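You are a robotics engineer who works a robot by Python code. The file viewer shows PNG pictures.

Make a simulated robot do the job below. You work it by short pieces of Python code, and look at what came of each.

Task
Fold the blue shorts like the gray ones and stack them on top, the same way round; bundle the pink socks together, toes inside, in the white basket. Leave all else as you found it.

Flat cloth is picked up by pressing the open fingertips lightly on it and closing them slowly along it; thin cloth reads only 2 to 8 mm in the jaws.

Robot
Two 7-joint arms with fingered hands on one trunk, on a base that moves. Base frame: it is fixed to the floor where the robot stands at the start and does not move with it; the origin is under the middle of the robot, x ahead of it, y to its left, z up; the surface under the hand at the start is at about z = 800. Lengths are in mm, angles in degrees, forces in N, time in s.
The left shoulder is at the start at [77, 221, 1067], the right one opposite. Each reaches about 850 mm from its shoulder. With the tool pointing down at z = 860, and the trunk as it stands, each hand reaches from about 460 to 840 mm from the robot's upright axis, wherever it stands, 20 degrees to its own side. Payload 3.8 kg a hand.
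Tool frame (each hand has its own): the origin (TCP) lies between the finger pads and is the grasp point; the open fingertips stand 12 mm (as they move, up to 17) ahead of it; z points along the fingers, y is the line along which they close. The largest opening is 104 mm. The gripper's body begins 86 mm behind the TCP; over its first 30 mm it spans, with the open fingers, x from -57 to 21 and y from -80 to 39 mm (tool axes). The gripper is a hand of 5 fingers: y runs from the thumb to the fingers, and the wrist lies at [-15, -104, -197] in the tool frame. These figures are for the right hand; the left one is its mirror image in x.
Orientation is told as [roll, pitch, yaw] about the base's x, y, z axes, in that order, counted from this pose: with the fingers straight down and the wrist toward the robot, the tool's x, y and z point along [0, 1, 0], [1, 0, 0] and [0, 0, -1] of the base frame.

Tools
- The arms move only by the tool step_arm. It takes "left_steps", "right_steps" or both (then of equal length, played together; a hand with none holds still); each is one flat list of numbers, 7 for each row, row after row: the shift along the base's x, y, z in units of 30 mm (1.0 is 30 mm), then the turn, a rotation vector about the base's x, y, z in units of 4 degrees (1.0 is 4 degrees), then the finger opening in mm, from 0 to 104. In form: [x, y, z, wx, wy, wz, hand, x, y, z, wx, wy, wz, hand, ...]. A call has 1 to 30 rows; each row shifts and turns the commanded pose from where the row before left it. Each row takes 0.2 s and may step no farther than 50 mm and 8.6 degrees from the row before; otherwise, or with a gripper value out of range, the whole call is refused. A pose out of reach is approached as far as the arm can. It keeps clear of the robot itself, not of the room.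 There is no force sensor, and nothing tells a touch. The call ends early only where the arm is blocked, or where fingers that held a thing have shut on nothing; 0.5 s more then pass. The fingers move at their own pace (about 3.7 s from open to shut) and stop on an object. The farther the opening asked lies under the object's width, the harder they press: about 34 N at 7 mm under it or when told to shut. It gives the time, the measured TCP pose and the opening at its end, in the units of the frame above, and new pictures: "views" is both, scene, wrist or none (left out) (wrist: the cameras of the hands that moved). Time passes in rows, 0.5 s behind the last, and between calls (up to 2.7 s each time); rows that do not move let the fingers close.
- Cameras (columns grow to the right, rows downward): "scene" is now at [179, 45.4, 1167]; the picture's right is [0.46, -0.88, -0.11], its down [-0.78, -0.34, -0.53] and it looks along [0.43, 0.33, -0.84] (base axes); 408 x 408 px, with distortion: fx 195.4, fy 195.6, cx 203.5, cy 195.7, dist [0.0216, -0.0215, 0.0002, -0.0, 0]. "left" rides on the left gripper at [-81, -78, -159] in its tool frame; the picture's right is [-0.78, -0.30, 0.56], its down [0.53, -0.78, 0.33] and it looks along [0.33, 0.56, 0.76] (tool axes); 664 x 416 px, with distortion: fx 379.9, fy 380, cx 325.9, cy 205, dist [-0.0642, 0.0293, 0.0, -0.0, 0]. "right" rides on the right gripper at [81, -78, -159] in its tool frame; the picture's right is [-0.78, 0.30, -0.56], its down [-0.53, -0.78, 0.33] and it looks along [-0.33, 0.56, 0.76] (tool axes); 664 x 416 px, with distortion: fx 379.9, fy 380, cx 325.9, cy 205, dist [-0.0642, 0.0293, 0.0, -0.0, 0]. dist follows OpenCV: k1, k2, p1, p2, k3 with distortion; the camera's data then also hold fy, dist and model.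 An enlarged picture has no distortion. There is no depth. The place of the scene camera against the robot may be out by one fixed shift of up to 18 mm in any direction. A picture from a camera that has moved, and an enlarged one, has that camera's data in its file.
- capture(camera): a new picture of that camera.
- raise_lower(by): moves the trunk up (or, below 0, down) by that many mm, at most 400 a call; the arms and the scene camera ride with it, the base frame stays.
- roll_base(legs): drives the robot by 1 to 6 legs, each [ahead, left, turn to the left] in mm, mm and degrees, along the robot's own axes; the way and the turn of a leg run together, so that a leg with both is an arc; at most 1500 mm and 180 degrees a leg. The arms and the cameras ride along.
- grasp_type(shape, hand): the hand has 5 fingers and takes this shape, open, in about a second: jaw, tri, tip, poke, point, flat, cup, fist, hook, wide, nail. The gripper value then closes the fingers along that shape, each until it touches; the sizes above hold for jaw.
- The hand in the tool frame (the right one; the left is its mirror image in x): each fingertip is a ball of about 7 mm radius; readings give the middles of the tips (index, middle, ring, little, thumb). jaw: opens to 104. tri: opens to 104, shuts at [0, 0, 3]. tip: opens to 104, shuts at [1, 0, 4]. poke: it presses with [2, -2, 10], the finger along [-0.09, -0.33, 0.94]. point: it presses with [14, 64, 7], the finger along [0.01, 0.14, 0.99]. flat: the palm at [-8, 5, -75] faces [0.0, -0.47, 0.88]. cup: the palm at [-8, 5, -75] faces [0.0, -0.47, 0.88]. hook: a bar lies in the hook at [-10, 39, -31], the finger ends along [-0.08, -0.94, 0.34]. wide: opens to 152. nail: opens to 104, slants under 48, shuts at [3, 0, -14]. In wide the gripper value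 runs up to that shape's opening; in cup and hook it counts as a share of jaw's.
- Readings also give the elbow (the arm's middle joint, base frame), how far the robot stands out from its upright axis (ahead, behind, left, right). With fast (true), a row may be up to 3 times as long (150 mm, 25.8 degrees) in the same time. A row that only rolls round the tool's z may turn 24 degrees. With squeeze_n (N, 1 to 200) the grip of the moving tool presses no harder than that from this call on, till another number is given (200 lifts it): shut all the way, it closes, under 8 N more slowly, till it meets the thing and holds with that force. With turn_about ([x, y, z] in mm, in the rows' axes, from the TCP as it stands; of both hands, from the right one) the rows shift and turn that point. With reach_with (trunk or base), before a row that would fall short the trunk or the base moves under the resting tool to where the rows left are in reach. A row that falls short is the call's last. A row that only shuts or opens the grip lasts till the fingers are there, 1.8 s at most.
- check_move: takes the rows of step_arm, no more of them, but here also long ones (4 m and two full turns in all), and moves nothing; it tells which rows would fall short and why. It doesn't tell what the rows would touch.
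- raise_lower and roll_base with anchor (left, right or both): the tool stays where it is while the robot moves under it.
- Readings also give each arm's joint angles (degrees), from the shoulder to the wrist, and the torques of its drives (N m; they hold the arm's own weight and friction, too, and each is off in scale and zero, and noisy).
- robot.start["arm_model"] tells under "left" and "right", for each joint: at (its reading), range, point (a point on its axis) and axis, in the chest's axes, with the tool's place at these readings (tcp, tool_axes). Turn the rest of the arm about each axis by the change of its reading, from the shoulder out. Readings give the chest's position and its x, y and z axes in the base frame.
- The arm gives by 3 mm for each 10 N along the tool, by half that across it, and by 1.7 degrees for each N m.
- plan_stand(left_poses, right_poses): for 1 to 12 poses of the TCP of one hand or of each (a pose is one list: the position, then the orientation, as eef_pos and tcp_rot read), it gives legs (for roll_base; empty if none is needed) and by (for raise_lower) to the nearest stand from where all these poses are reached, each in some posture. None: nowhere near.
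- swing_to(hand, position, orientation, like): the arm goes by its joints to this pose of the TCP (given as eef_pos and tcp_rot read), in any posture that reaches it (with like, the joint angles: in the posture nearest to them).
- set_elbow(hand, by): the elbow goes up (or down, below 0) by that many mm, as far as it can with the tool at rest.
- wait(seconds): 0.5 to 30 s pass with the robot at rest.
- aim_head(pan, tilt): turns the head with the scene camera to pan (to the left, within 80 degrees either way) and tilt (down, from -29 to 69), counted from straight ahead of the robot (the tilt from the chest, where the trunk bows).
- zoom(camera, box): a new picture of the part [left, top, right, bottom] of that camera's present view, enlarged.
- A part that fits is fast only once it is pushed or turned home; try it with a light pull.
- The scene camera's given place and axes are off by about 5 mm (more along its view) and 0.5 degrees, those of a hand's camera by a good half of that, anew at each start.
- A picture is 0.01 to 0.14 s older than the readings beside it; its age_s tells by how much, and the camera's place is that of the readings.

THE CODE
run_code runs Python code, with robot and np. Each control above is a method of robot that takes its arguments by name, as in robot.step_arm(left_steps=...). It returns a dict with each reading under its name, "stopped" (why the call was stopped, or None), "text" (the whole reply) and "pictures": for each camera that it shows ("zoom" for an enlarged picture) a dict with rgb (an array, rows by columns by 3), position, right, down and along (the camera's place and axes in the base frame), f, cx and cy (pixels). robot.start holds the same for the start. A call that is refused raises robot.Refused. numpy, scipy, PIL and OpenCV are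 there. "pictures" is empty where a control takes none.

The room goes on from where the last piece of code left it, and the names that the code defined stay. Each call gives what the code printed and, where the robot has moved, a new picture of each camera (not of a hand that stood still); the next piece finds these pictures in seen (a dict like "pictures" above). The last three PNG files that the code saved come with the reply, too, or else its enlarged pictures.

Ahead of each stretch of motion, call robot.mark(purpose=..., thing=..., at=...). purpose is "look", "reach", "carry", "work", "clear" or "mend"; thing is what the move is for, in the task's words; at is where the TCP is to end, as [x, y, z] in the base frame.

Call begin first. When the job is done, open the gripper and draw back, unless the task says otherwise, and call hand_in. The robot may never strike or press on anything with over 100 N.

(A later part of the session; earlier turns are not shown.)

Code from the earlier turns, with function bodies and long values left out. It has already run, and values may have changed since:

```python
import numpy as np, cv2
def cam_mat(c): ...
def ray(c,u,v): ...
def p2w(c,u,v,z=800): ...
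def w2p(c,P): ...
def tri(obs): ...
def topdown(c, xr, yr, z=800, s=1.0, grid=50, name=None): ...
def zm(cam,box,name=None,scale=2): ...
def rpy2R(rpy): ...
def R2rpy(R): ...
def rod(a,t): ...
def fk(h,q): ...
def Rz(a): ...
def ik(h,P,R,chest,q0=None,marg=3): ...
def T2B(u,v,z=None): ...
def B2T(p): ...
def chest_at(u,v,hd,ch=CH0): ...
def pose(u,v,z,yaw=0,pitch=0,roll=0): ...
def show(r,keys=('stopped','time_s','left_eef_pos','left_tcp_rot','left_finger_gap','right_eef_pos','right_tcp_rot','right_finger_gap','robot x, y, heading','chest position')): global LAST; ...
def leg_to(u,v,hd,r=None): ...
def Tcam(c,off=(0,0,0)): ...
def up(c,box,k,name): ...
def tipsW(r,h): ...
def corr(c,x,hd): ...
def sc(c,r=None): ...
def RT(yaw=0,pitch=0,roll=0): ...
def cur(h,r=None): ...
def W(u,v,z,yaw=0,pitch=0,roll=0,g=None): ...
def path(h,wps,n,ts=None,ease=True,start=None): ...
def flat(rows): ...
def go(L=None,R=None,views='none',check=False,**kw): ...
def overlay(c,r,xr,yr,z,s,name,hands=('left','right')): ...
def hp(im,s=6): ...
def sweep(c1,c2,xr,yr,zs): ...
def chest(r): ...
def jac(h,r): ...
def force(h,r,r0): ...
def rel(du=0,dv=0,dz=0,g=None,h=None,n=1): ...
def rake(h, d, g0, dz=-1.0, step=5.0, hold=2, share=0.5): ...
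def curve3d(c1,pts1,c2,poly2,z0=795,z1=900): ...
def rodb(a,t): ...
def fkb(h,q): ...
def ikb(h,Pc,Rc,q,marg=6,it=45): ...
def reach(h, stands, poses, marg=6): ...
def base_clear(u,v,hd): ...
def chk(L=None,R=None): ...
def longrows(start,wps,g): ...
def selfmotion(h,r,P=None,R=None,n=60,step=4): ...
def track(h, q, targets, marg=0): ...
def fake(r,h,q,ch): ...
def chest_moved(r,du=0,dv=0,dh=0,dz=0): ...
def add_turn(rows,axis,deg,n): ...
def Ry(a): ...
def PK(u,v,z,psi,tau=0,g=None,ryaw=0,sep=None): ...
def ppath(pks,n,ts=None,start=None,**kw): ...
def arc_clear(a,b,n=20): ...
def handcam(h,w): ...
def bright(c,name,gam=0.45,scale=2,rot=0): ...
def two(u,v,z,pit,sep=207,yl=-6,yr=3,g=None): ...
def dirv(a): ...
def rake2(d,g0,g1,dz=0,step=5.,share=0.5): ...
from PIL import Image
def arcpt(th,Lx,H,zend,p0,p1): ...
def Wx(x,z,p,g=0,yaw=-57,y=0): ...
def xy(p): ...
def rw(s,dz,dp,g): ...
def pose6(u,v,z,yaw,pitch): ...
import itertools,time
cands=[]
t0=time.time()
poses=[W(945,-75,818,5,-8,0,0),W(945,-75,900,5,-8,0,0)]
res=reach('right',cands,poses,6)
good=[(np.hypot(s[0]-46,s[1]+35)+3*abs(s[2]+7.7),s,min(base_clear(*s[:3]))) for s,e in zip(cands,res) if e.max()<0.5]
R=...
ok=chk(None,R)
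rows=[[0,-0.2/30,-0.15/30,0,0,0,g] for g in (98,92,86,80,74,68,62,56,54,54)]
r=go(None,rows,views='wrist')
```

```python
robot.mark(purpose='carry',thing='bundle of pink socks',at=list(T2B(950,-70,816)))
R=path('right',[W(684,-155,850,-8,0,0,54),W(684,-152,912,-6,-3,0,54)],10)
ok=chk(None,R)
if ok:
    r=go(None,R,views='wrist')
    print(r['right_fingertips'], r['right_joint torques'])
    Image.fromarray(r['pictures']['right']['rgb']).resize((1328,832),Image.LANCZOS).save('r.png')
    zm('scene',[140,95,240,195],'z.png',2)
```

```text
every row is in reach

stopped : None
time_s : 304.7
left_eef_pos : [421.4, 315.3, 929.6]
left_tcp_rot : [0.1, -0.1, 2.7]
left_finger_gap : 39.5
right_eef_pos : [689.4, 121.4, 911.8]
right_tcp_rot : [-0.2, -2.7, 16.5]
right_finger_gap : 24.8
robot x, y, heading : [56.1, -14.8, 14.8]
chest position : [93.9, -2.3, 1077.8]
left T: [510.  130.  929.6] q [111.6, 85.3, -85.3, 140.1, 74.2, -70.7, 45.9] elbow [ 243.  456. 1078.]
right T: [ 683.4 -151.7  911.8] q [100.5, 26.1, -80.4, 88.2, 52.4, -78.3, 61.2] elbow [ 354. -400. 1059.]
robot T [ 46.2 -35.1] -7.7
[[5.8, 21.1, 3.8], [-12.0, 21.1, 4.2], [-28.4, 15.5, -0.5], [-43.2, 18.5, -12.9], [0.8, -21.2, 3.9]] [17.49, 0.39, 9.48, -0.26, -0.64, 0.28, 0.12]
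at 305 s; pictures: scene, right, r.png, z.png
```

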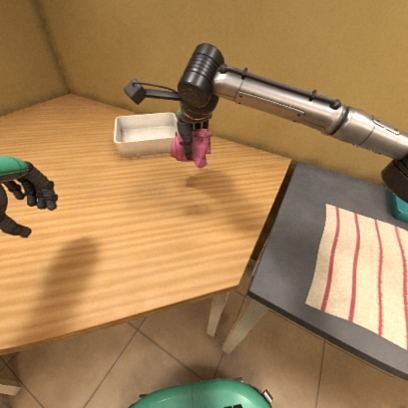

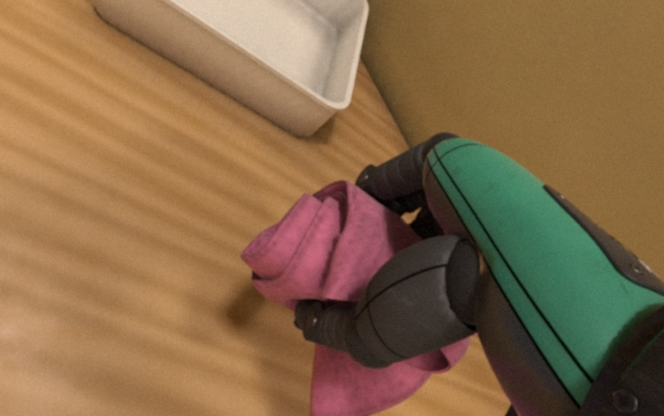

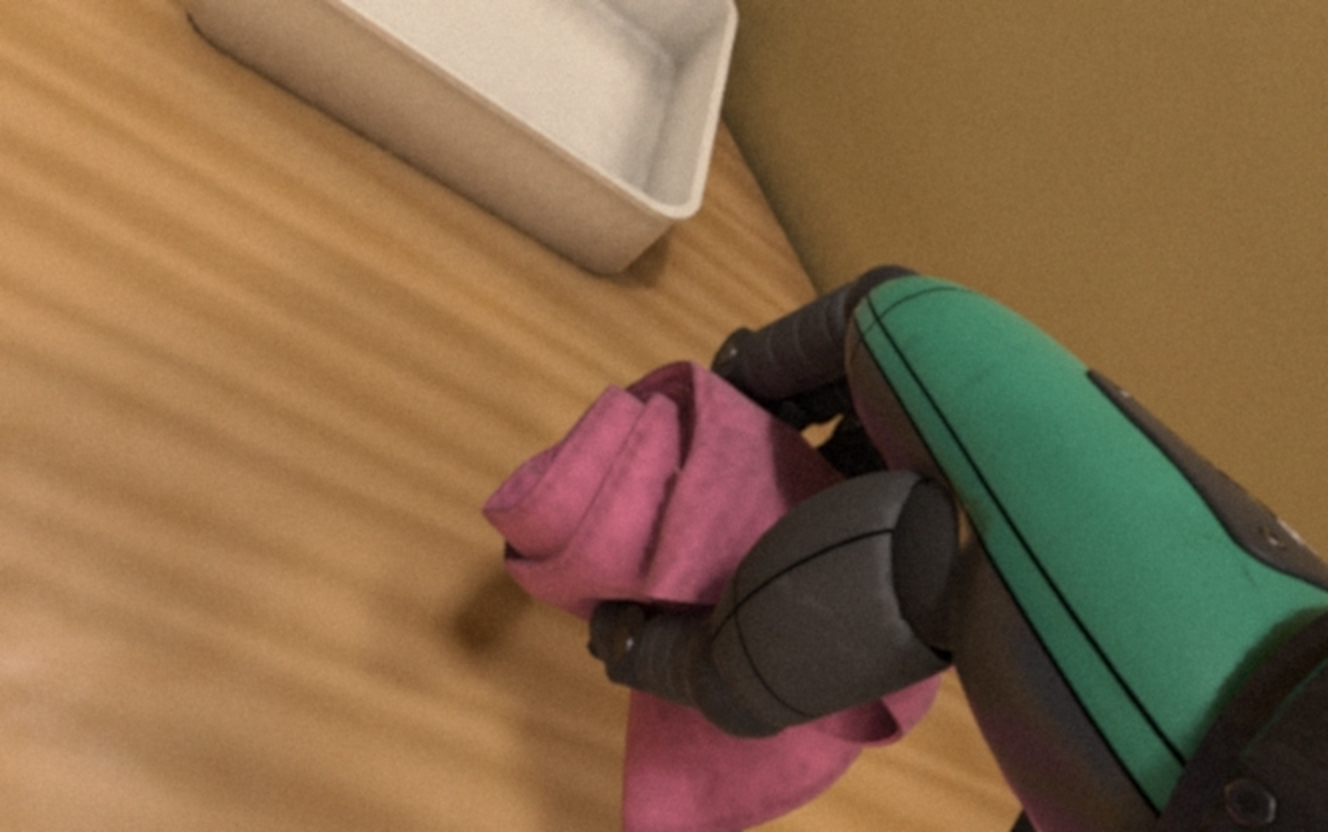

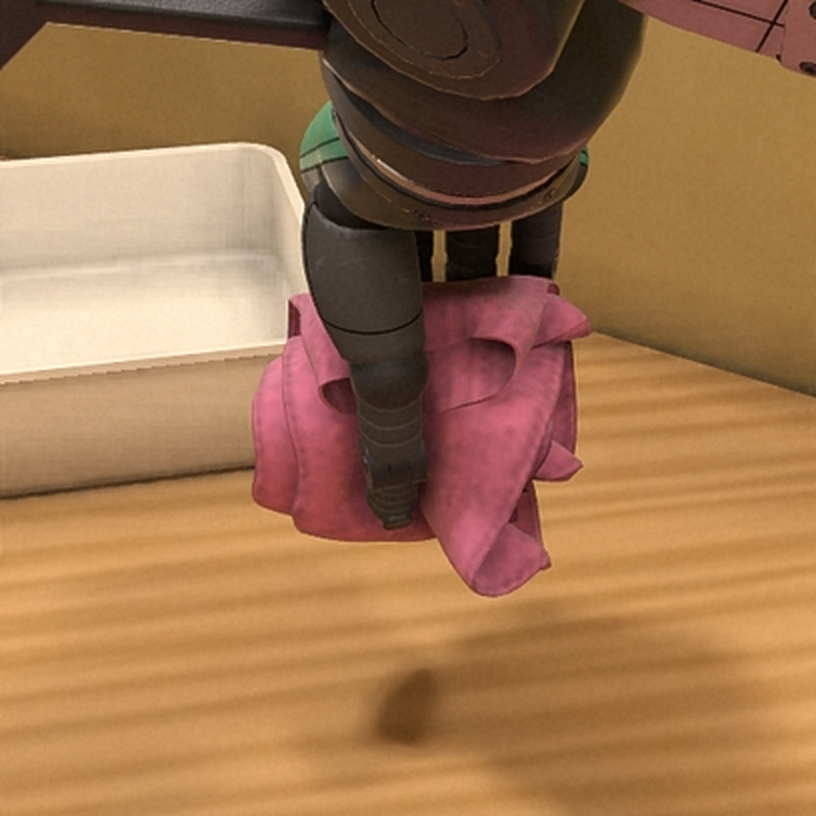

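```python
a=(46.2,-35.1,-7.7)
cands=[(u,v,hd,0) for u,v,hd in itertools.product(range(70,166,10),range(100,281,15),(-15,-10,-7.7,-4,0,5)) if min(base_clear(u,v,hd))>=40 and min(arc_clear(a,(u,v,hd)))>=22]
print(len(cands))
poses=[W(945,-70,816,-5,-8,0,0),W(945,-70,905,-5,-8,0,0)]
res=reach('right',cands,poses,6)
good=sorted([(round(np.hypot(s[0]-46,s[1]+35)+2*abs(s[2]+7.7)),s,min(base_clear(*s[:3])),min(arc_clear(a,s[:3]))) for s,e in zip(cands,res) if e.max()<0.5])
for g_ in good[:15]: print(g_)
best=sorted([(round(float(e.max()),1),s) for s,e in zip(cands,res)])[:8]; print(best)
```

```text
466
(262, (150, 205, -7.7, 0), 81, 23)
(270, (160, 205, -10, 0), 74, 25)
(284, (160, 220, -10, 0), 89, 29)
(293, (140, 235, -4, 0), 103, 24)
(293, (160, 235, -7.7, 0), 94, 25)
(307, (160, 250, -7.7, 0), 106, 28)
(311, (150, 250, -4, 0), 109, 22)
(321, (160, 265, -7.7, 0), 108, 31)
(325, (150, 265, -4, 0), 95, 25)
(327, (130, 265, 0, 0), 93, 23)
(335, (160, 280, -7.7, 0), 93, 33)
(339, (150, 280, -4, 0), 80, 27)
(342, (160, 280, -4, 0), 78, 23)
(344, (140, 280, 0, 0), 75, 22)
[(0.0, (130, 265, 0, 0)), (0.0, (140, 235, -4, 0)), (0.0, (140, 280, 0, 0)), (0.0, (150, 205, -7.7, 0)), (0.0, (150, 250, -4, 0)), (0.0, (150, 265, -4, 0)), (0.0, (150, 280, -4, 0)), (0.0, (160, 205, -10, 0))]
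at 305 s; pictures: none, as the robot has not moved
```

```python
for st in [(150,215,-7.7,0),(160,220,-7.7,0),(165,235,-7.7,0),(175,235,-7.7,0),(175,235,-10,0),(180,225,-12,0),(185,240,-10,0)]:
    out=[]
    for uu in (960,975,990):
        poses=[W(uu,-62,816,-8,-8,0,0),W(uu,-62,905,-8,-8,0,0)]
        out.append(np.round(reach('right',[st],poses,6)[0],0).tolist())
    print(st,min(base_clear(*st[:3])),min(arc_clear(a,st[:3])),out)
```

```text
(150, 215, -7.7, 0) 88 26 [[16.0, 11.0], [32.0, 30.0], [48.0, 43.0]]
(160, 220, -7.7, 0) 84 21 [[5.0, 1.0], [21.0, 18.0], [38.0, 33.0]]
(165, 235, -7.7, 0) 91 23 [[1.0, 0.0], [19.0, 13.0], [34.0, 30.0]]
(175, 235, -7.7, 0) 85 18 [[0.0, 0.0], [6.0, 2.0], [24.0, 18.0]]
(175, 235, -10, 0) 88 24 [[0.0, 0.0], [17.0, 12.0], [33.0, 31.0]]
(180, 225, -12, 0) 84 26 [[2.0, 0.0], [18.0, 14.0], [35.0, 30.0]]
(185, 240, -10, 0) 85 20 [[0.0, 0.0], [6.0, 2.0], [22.0, 17.0]]
at 305 s; pictures: none, as the robot has not moved
```

```python
leg=leg_to(180,238,-10); print(leg, min(arc_clear(a,(180,238,-10))))
r=robot.roll_base(legs=[[float(x) for x in leg]])
LAST=r
show(r)
print(r['right_fingertips'])
c=robot.capture(camera='right')
Image.fromarray(c['pictures']['right']['rgb']).resize((1328,832),Image.LANCZOS).save('r.png')
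```

```text
[90.22437894173144, 290.49969777732207, -2.3000000000000007] 22
stopped : None
time_s : 307.5
left_eef_pos : [452.9, 597.6, 929.8]
left_tcp_rot : [0.1, -0.1, 0.5]
left_finger_gap : 39.5
right_eef_pos : [713.7, 393.8, 911.7]
right_tcp_rot : [-0.2, -2.7, 14.3]
right_finger_gap : 21.0
robot x, y, heading : [75.7, 286.0, 12.9]
chest position : [113.9, 292.6, 1077.7]
left T: [647.1 378.8 929.8] q [111.6, 85.3, -85.3, 140.1, 74.2, -70.7, 45.9] elbow [ 393.  714. 1079.]
right T: [810.1  90.7 911.7] q [100.5, 26.1, -80.4, 88.2, 52.4, -78.3, 61.2] elbow [ 472. -144. 1059.]
robot T [179.4 235.3] -9.6
[[6.3, 16.6, 3.7], [-10.6, 17.0, 3.9], [-27.0, 12.5, 1.3], [-43.0, 13.5, -11.3], [-0.3, -18.6, 2.9]]
at 307 s; pictures: scene, right, left, r.png
```

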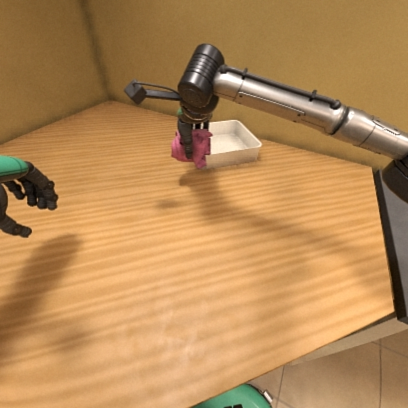

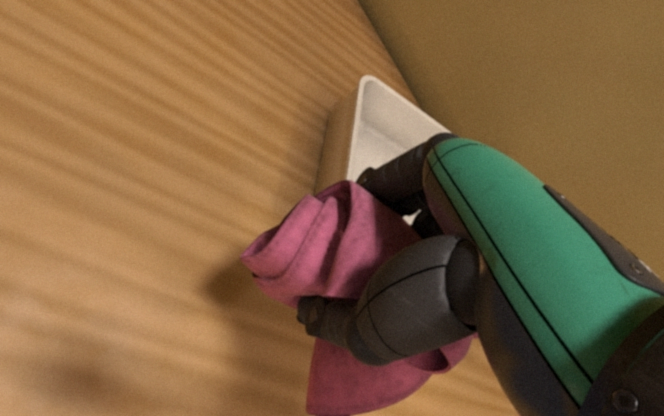

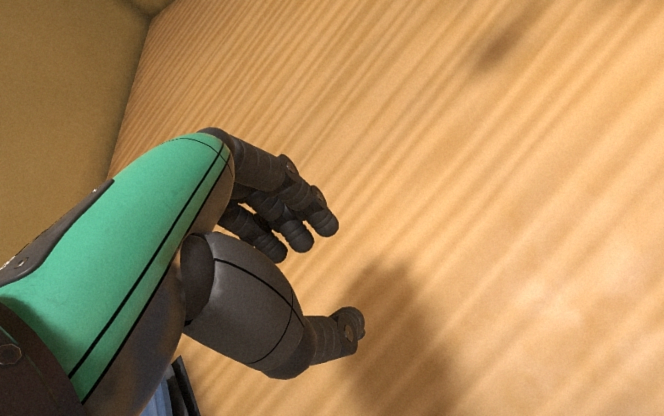

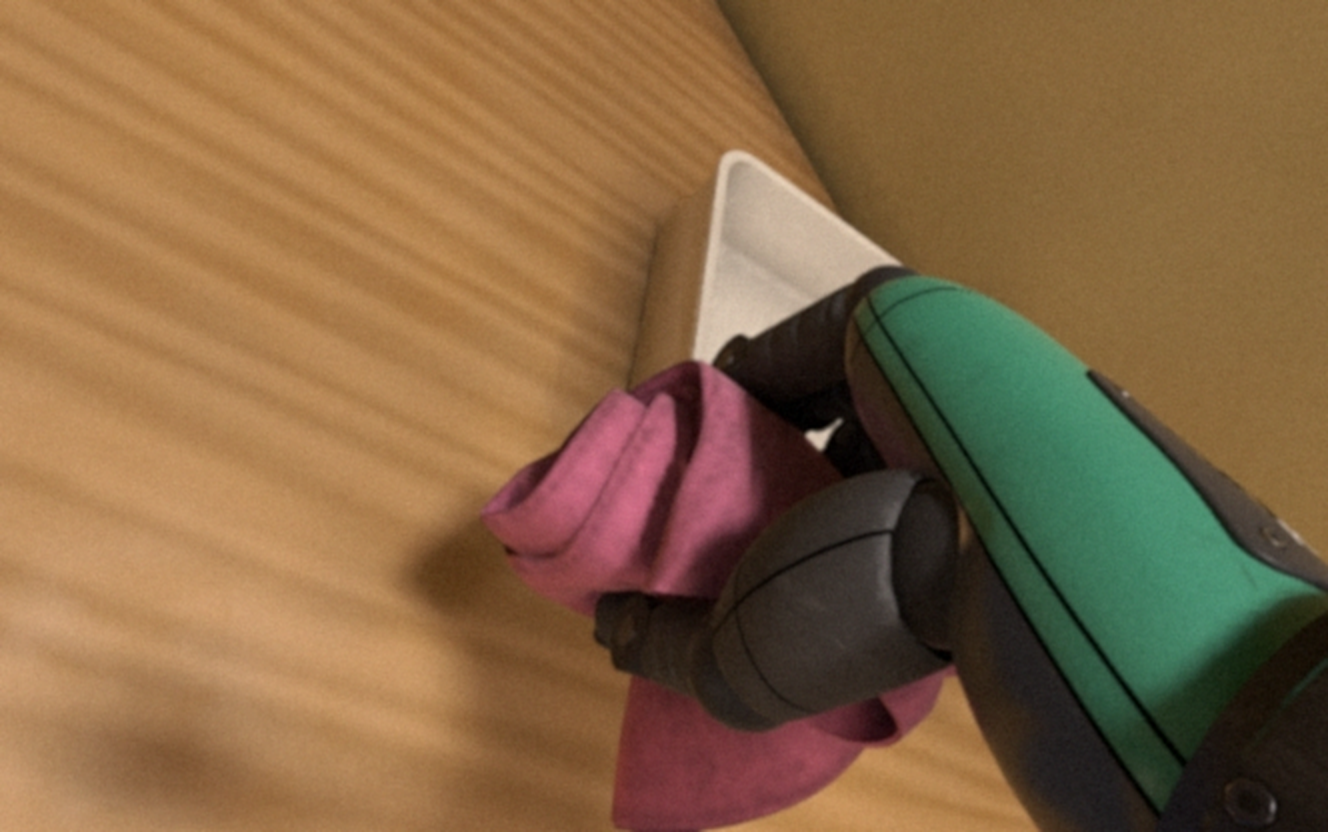

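```python
cr=Tcam(c['pictures']['right'])
zz=robot.zoom(camera='scene',box=[180,95,280,195]); cs=sc(zz['pictures']['zoom'])
Image.fromarray(cs['rgb']).resize((816,816),Image.LANCZOS).save('z.png')
im=topdown(cs,(820,1120),(-220,100),853,2.6,20,'td.png')
im=topdown(cr,(820,1120),(-220,100),853,2.6,20,'td2.png')
```

```text
at 307 s; pictures: z.png, td.png, td2.png
```

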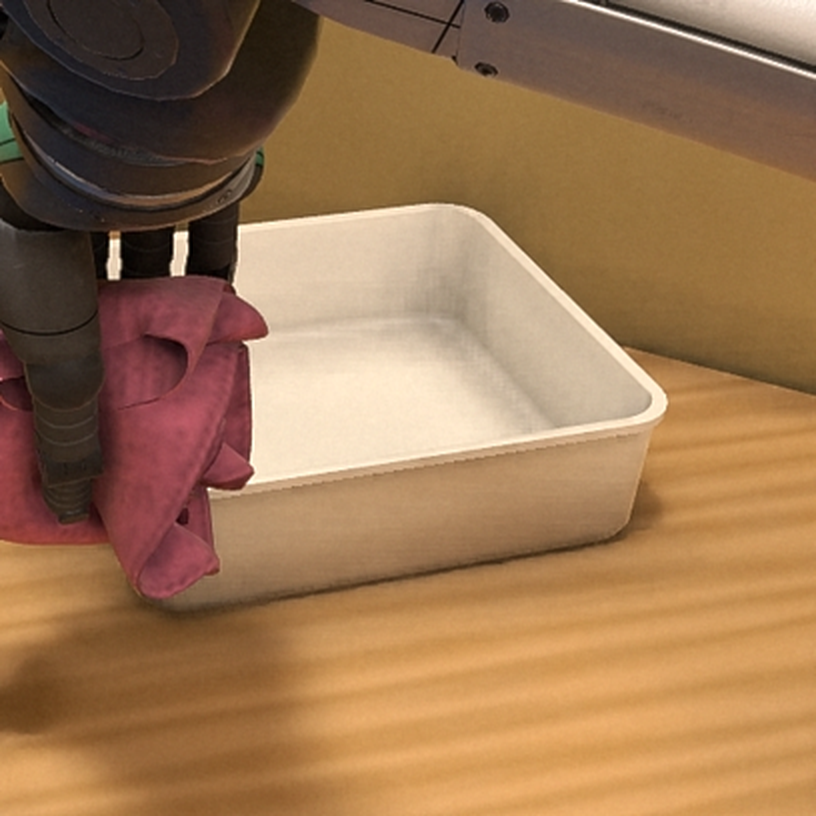

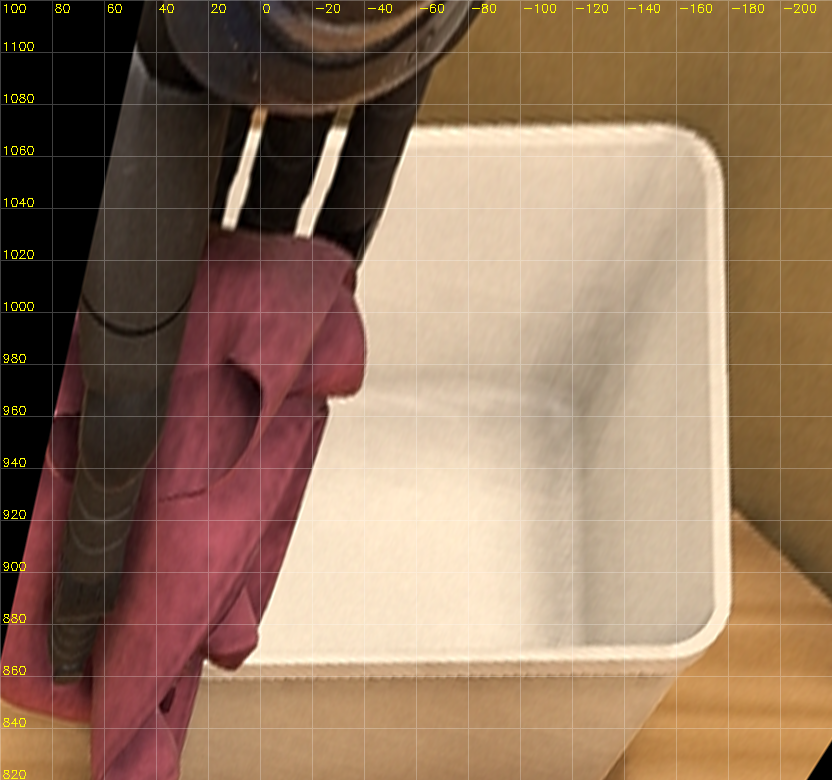

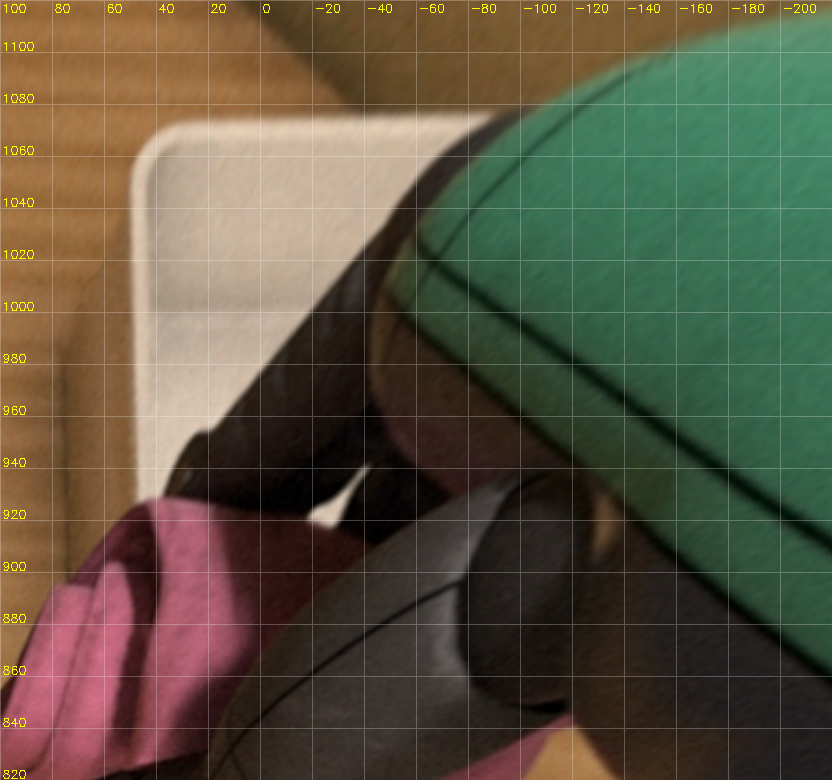

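```python
R=path('right',[W(885,20,914,-7,-5,0,54),W(948,-40,898,-8,-7,0,54),W(964,-52,862,-8,-7,0,54),W(965,-53,822,-8,-7,0,54)],18,ts=[0.28,0.56,0.76,1.0])
aR=np.cumsum(np.array(R)[:,:3]*30,0)+np.array(LAST['right_eef_pos'])
print([tuple(np.round(B2T(p)).astype(int).tolist()) for p in aR])
ok=chk(None,R)
if ok:
    r=go(None,R,views='wrist')
    print(r['right_fingertips'], r['right_joint torques'])
    Image.fromarray(r['pictures']['right']['rgb']).resize((1328,832),Image.LANCZOS).save('r.png')
    zm('scene',[180,90,280,190],'z.png',2)
```

```text
[(819, 82, 912), (830, 72, 913), (843, 60, 914), (857, 47, 914), (872, 32, 914), (888, 17, 914), (905, 0, 912), (923, -17, 909), (939, -32, 903), (949, -41, 897), (957, -47, 886), (962, -51, 872), (964, -52, 860), (964, -52, 850), (965, -53, 841), (965, -53, 833), (965, -53, 827), (965, -53, 822)]
every row is in reach

stopped : None
time_s : 311.3
left_eef_pos : [452.8, 598.0, 929.7]
left_tcp_rot : [0.1, -0.1, 0.5]
left_finger_gap : 39.5
right_eef_pos : [910.4, 320.8, 822.3]
right_tcp_rot : [-0.1, -6.9, 14.5]
right_finger_gap : 21.0
robot x, y, heading : [75.7, 285.9, 12.9]
chest position : [113.5, 293.0, 1078.2]
left T: [647.2 379.2 929.7] q [111.5, 85.3, -85.4, 140.1, 74.1, -70.7, 45.9] elbow [ 392.  714. 1079.]
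right T: [963.9 -52.  822.3] q [95.6, 1.6, -72.3, 12.8, 61.9, -42.9, 13.3] elbow [ 509.  -27. 1038.]
robot T [179.3 235.2] -9.6
[[6.3, 16.6, 3.7], [-10.6, 17.0, 3.9], [-27.0, 12.5, 1.3], [-43.0, 13.5, -11.3], [0.1, -18.0, 2.9]] [20.34, 0.36, 2.68, 1.99, -0.08, 0.53, 0.19]
at 311 s; pictures: scene, right, r.png, z.png
```

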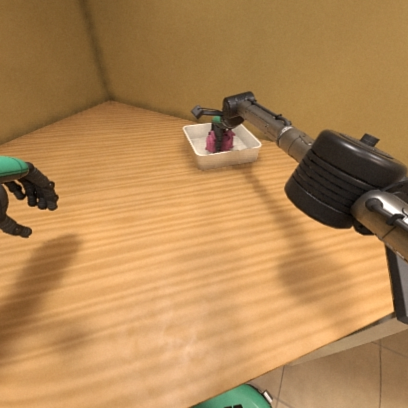

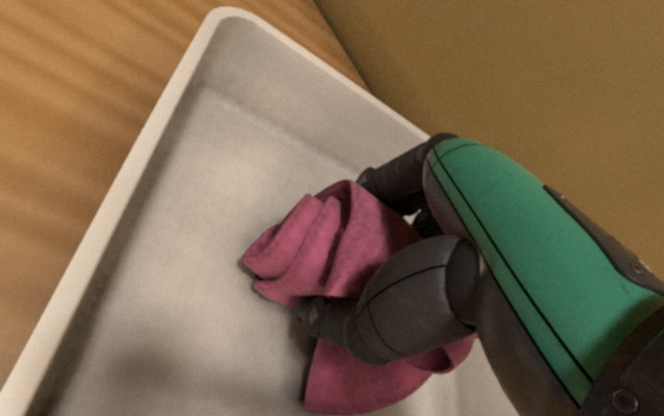

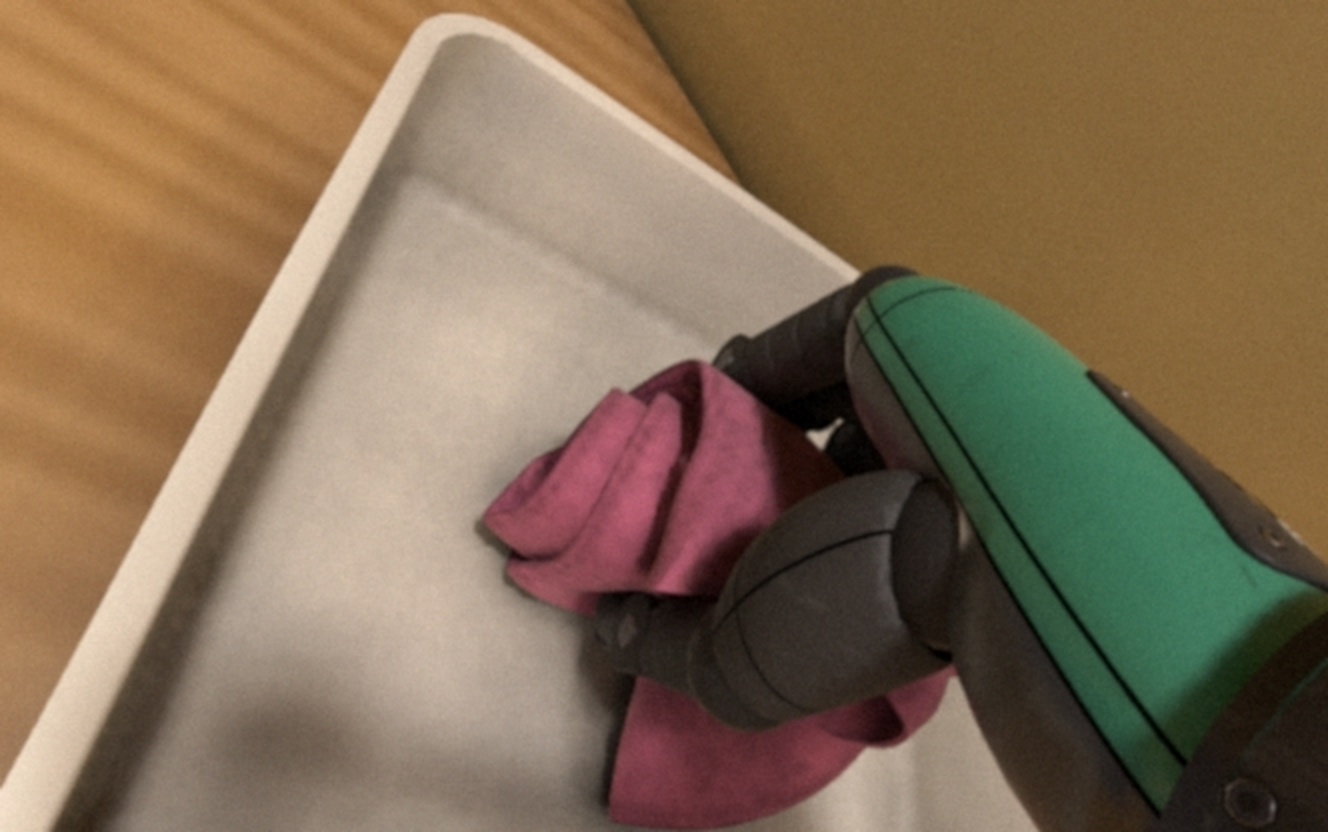

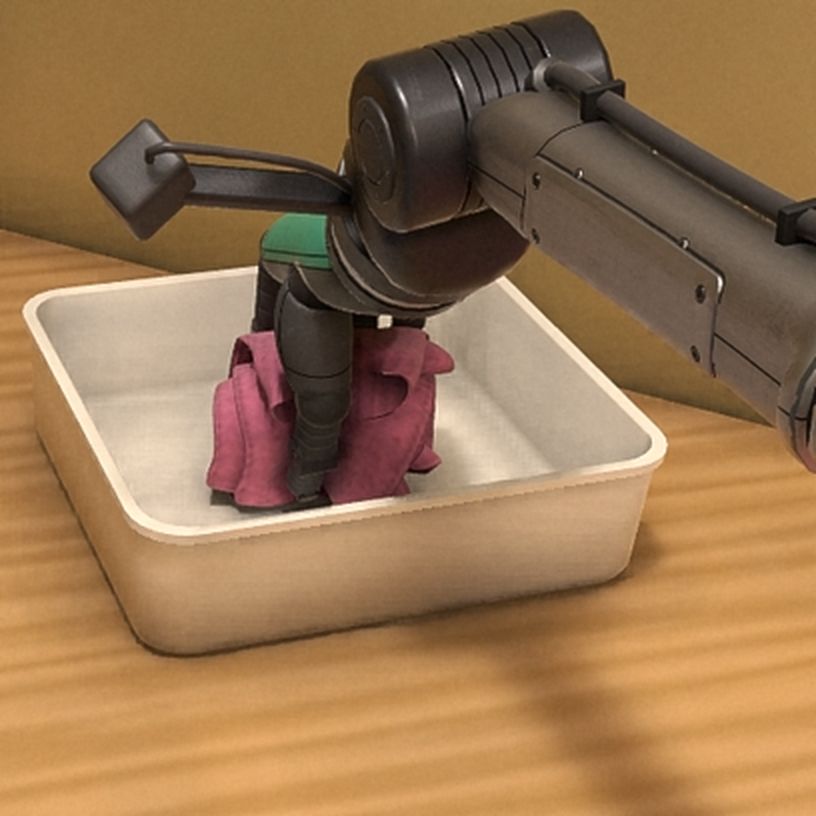

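```python
robot.mark(purpose='clear',thing='bundle of pink socks in the white basket',at=list(T2B(900,-40,925)))
gs=[58,62,66,70,75,80,85,90,95,100,104,104,104,104]
rows=[[-0.2/30,-0.05/30,0.36/30,0,0,0,g] for g in gs]
r=go(None,rows,views='wrist')
print(r['right_fingertips'], r['right_joint torques'])
Image.fromarray(r['pictures']['right']['rgb']).resize((1328,832),Image.LANCZOS).save('r.png')
zm('scene',[185,105,265,185],'z.png',2)
```

```text
stopped : None
time_s : 316.5
left_eef_pos : [453.0, 598.0, 929.6]
left_tcp_rot : [0.1, -0.1, 0.5]
left_finger_gap : 39.5
right_eef_pos : [908.9, 319.4, 827.3]
right_tcp_rot : [-0.1, -6.9, 14.4]
right_finger_gap : 103.6
robot x, y, heading : [75.7, 285.9, 12.9]
chest position : [113.9, 293.1, 1077.7]
left T: [647.4 379.1 929.6] q [111.6, 85.3, -85.3, 140.1, 74.2, -70.7, 45.9] elbow [ 392.  714. 1079.]
right T: [961.9 -52.7 827.3] q [95.5, 6.3, -76.4, 21.6, 62.3, -44.8, 18.7] elbow [ 505.  -50. 1035.]
robot T [179.3 235.2] -9.6
[[6.3, 59.0, 3.0], [-11.0, 59.0, 2.5], [-27.7, 59.7, 0.2], [-43.2, 56.1, -17.3], [0.1, -58.5, 1.6]] [21.69, -0.08, 4.09, 0.9, -0.04, 0.71, 0.07]
at 317 s; pictures: scene, right, r.png, z.png
```

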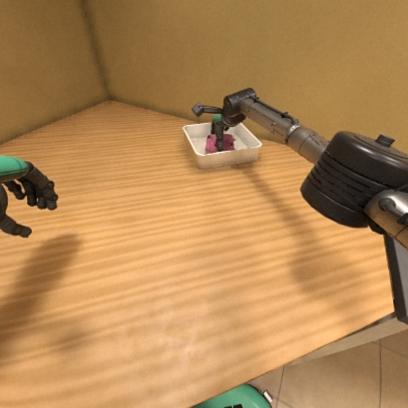

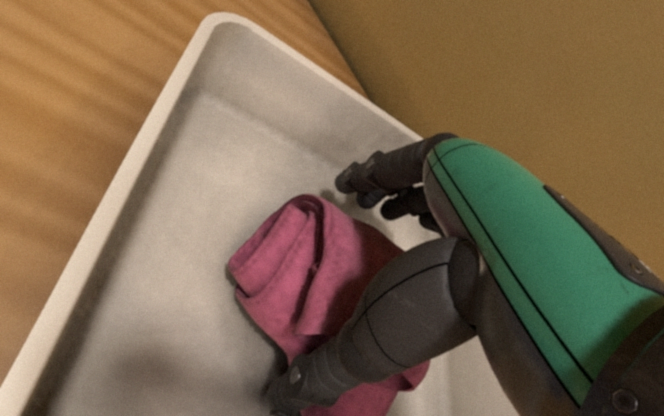

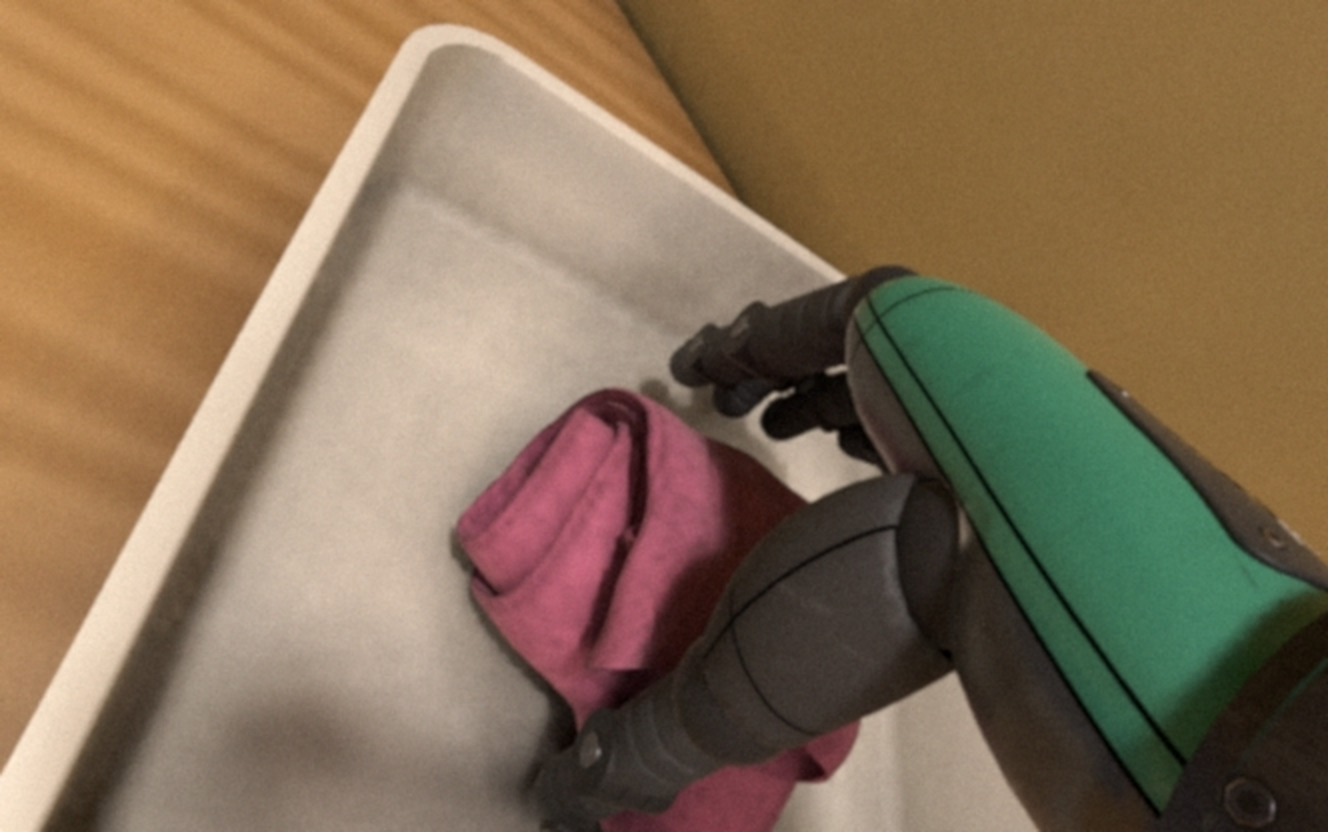

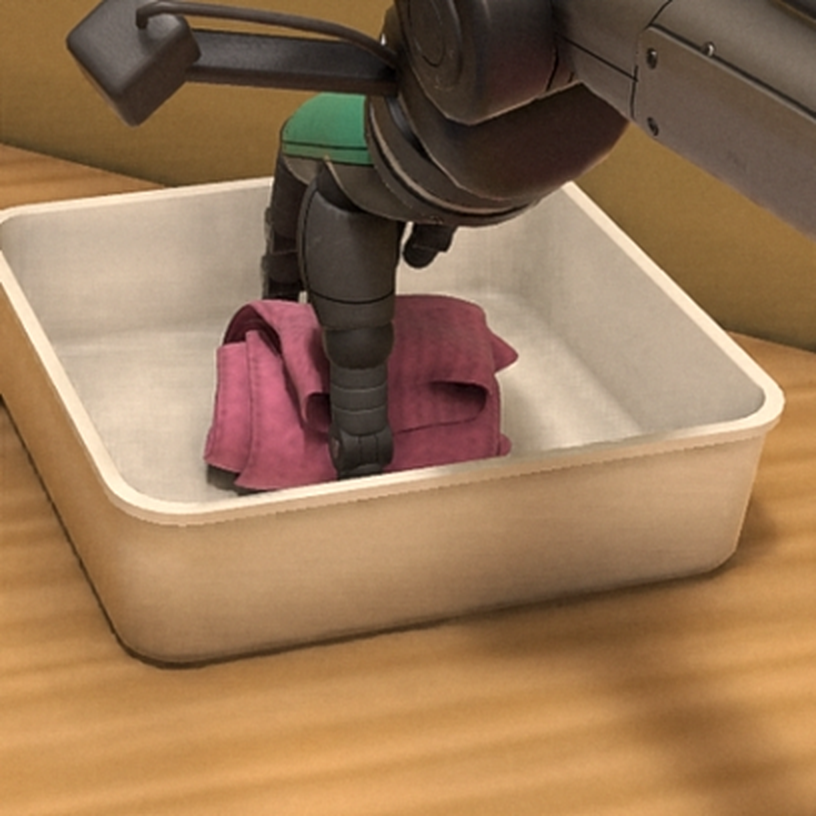

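```python
R=path('right',[W(956,-53,845,-8,-6,0,104),W(953,-53,880,-8,-4,0,104),W(935,-58,912,-8,-3,0,104),W(885,-70,930,-8,-2,0,104)],12,ts=[0.25,0.5,0.72,1.0])
aR=np.cumsum(np.array(R)[:,:3]*30,0)+np.array(LAST['right_eef_pos'])
print([tuple(np.round(B2T(p)).astype(int).tolist()) for p in aR])
ok=chk(None,R)
if ok:
    r=go(None,R,views='wrist')
    Image.fromarray(r['pictures']['right']['rgb']).resize((1328,832),Image.LANCZOS).save('r.png')
    zm('scene',[185,105,265,185],'z.png',2)
```

```text
[(960, -53, 830), (959, -53, 834), (957, -53, 840), (955, -53, 849), (954, -53, 864), (953, -53, 880), (947, -55, 897), (936, -58, 911), (924, -61, 919), (910, -64, 925), (896, -67, 929), (885, -70, 930)]
every row is in reach

stopped : None
time_s : 319.4
left_eef_pos : [452.9, 598.0, 929.6]
left_tcp_rot : [0.1, -0.1, 0.5]
left_finger_gap : 39.5
right_eef_pos : [844.1, 273.0, 930.4]
right_tcp_rot : [0.0, -2.2, 14.5]
right_finger_gap : 103.6
robot x, y, heading : [75.7, 285.9, 12.9]
chest position : [113.7, 292.9, 1078.1]
left T: [647.3 379.2 929.6] q [111.5, 85.3, -85.4, 140.1, 74.1, -70.7, 45.9] elbow [ 392.  714. 1079.]
right T: [884.3 -70.8 930.4] q [101.5, 30.4, -76.0, 62.8, 62.4, -66.6, 32.1] elbow [ 460. -164. 1067.]
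robot T [179.3 235.2] -9.6
at 319 s; pictures: scene, right, r.png, z.png
```

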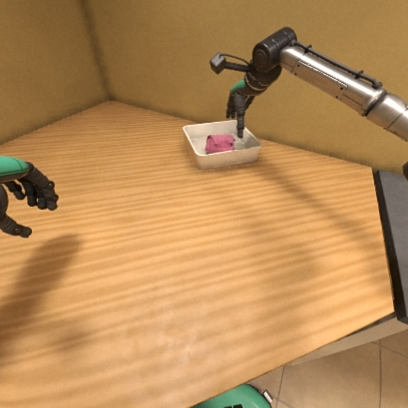

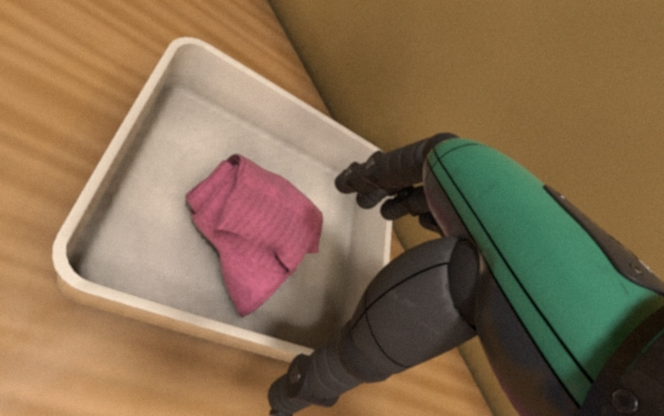

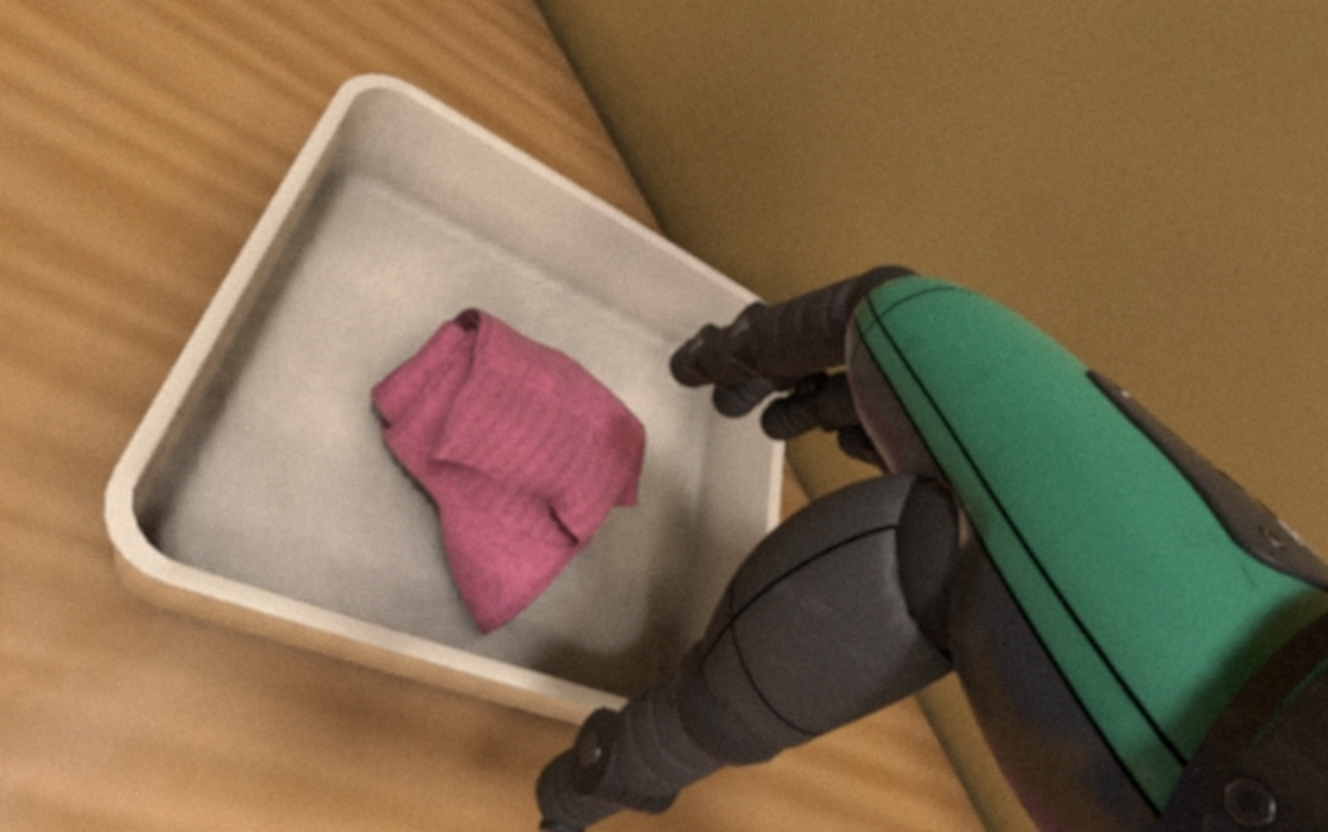

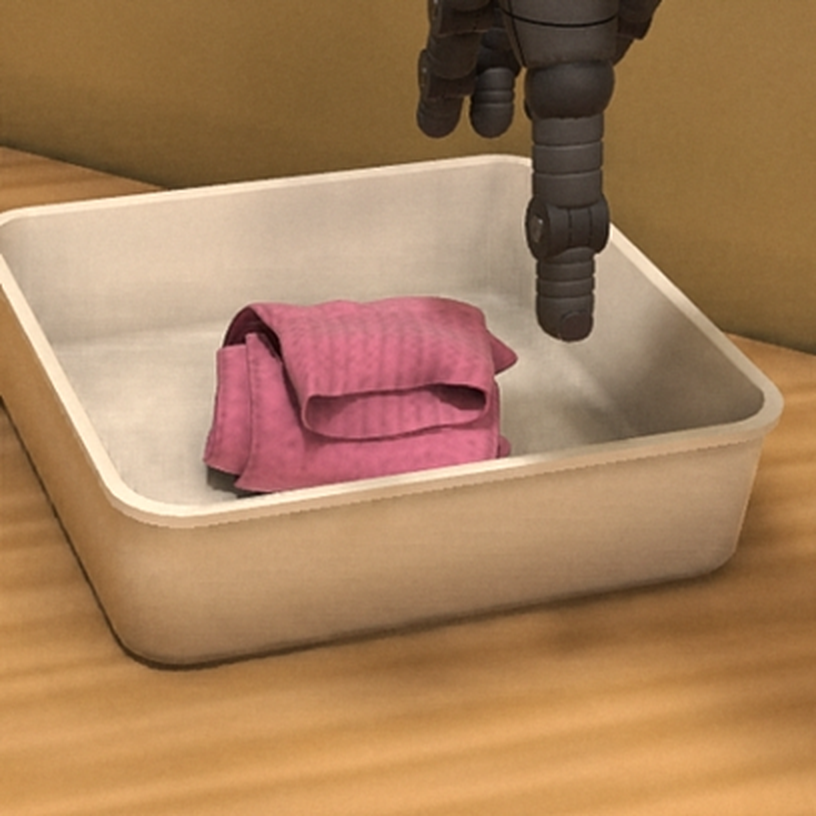

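```python
zr=robot.zoom(camera='right',box=[150,130,360,340]); czr=Tcam(zr['pictures']['zoom'])
Image.fromarray(czr['rgb']).resize((1328,830),Image.LANCZOS).save('zr.png')
im=topdown(Tcam(seen['right']),(850,1090),(-190,60),825,3.2,20,'td2.png')
```

```text
at 319 s; pictures: zr.png, td2.png
```

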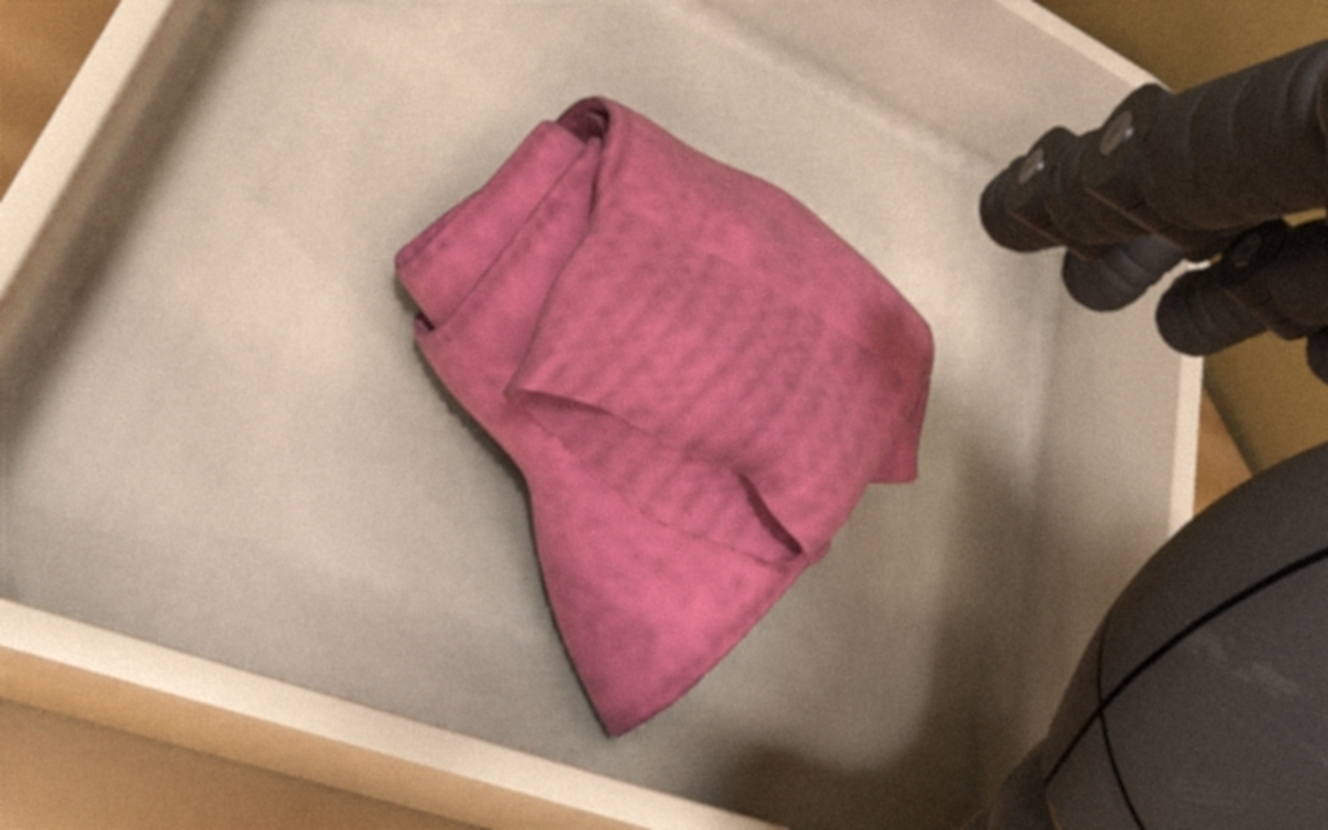

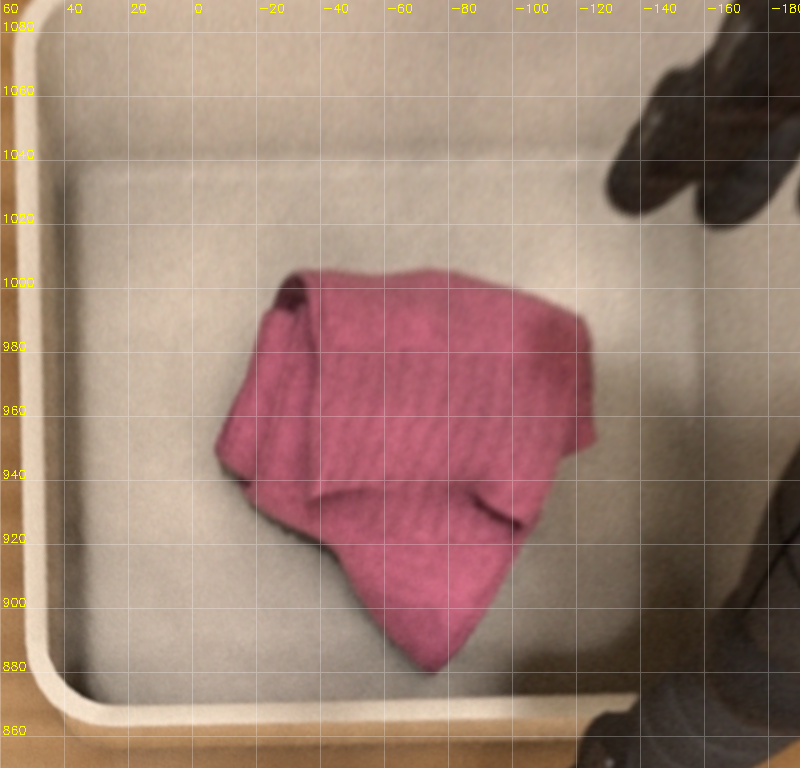

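```python
robot.mark(purpose='clear',thing='white basket',at=list(T2B(720,-60,940)))
R=path('right',[W(720,-60,940,-8,0,0,104)],10)
L=[[0]*6+[min(104,40+7*(k+1))] for k in range(10)]
ok=chk(L,R)
if ok: r=go(L,R,views='none')
robot.mark(purpose='look',thing='blue shorts on the gray stack',at=list(LAST['right_eef_pos']))
r=robot.aim_head(pan=45,tilt=32)
Image.fromarray(r['pictures']['scene']['rgb']).resize((816,816),Image.LANCZOS).save('s.png')
```

```text
every row is in reach

stopped : None
time_s : 321.7
left_eef_pos : [452.7, 597.9, 929.7]
left_tcp_rot : [0.1, -0.1, 0.5]
left_finger_gap : 102.9
right_eef_pos : [688.8, 220.5, 939.4]
right_tcp_rot : [0.2, -0.2, 14.4]
right_finger_gap : 103.6
robot x, y, heading : [75.7, 285.9, 12.9]
chest position : [113.9, 293.0, 1077.0]
left T: [647.  379.1 929.7] q [111.7, 85.3, -85.2, 140.1, 74.3, -70.8, 45.9] elbow [ 393.  714. 1078.]
right T: [720.7 -59.9 939.4] q [98.8, 57.2, -73.0, 109.6, 63.5, -78.7, 50.3] elbow [ 360. -255. 1061.]
robot T [179.3 235.2] -9.6
at 323 s; pictures: scene, right, left, s.png
```

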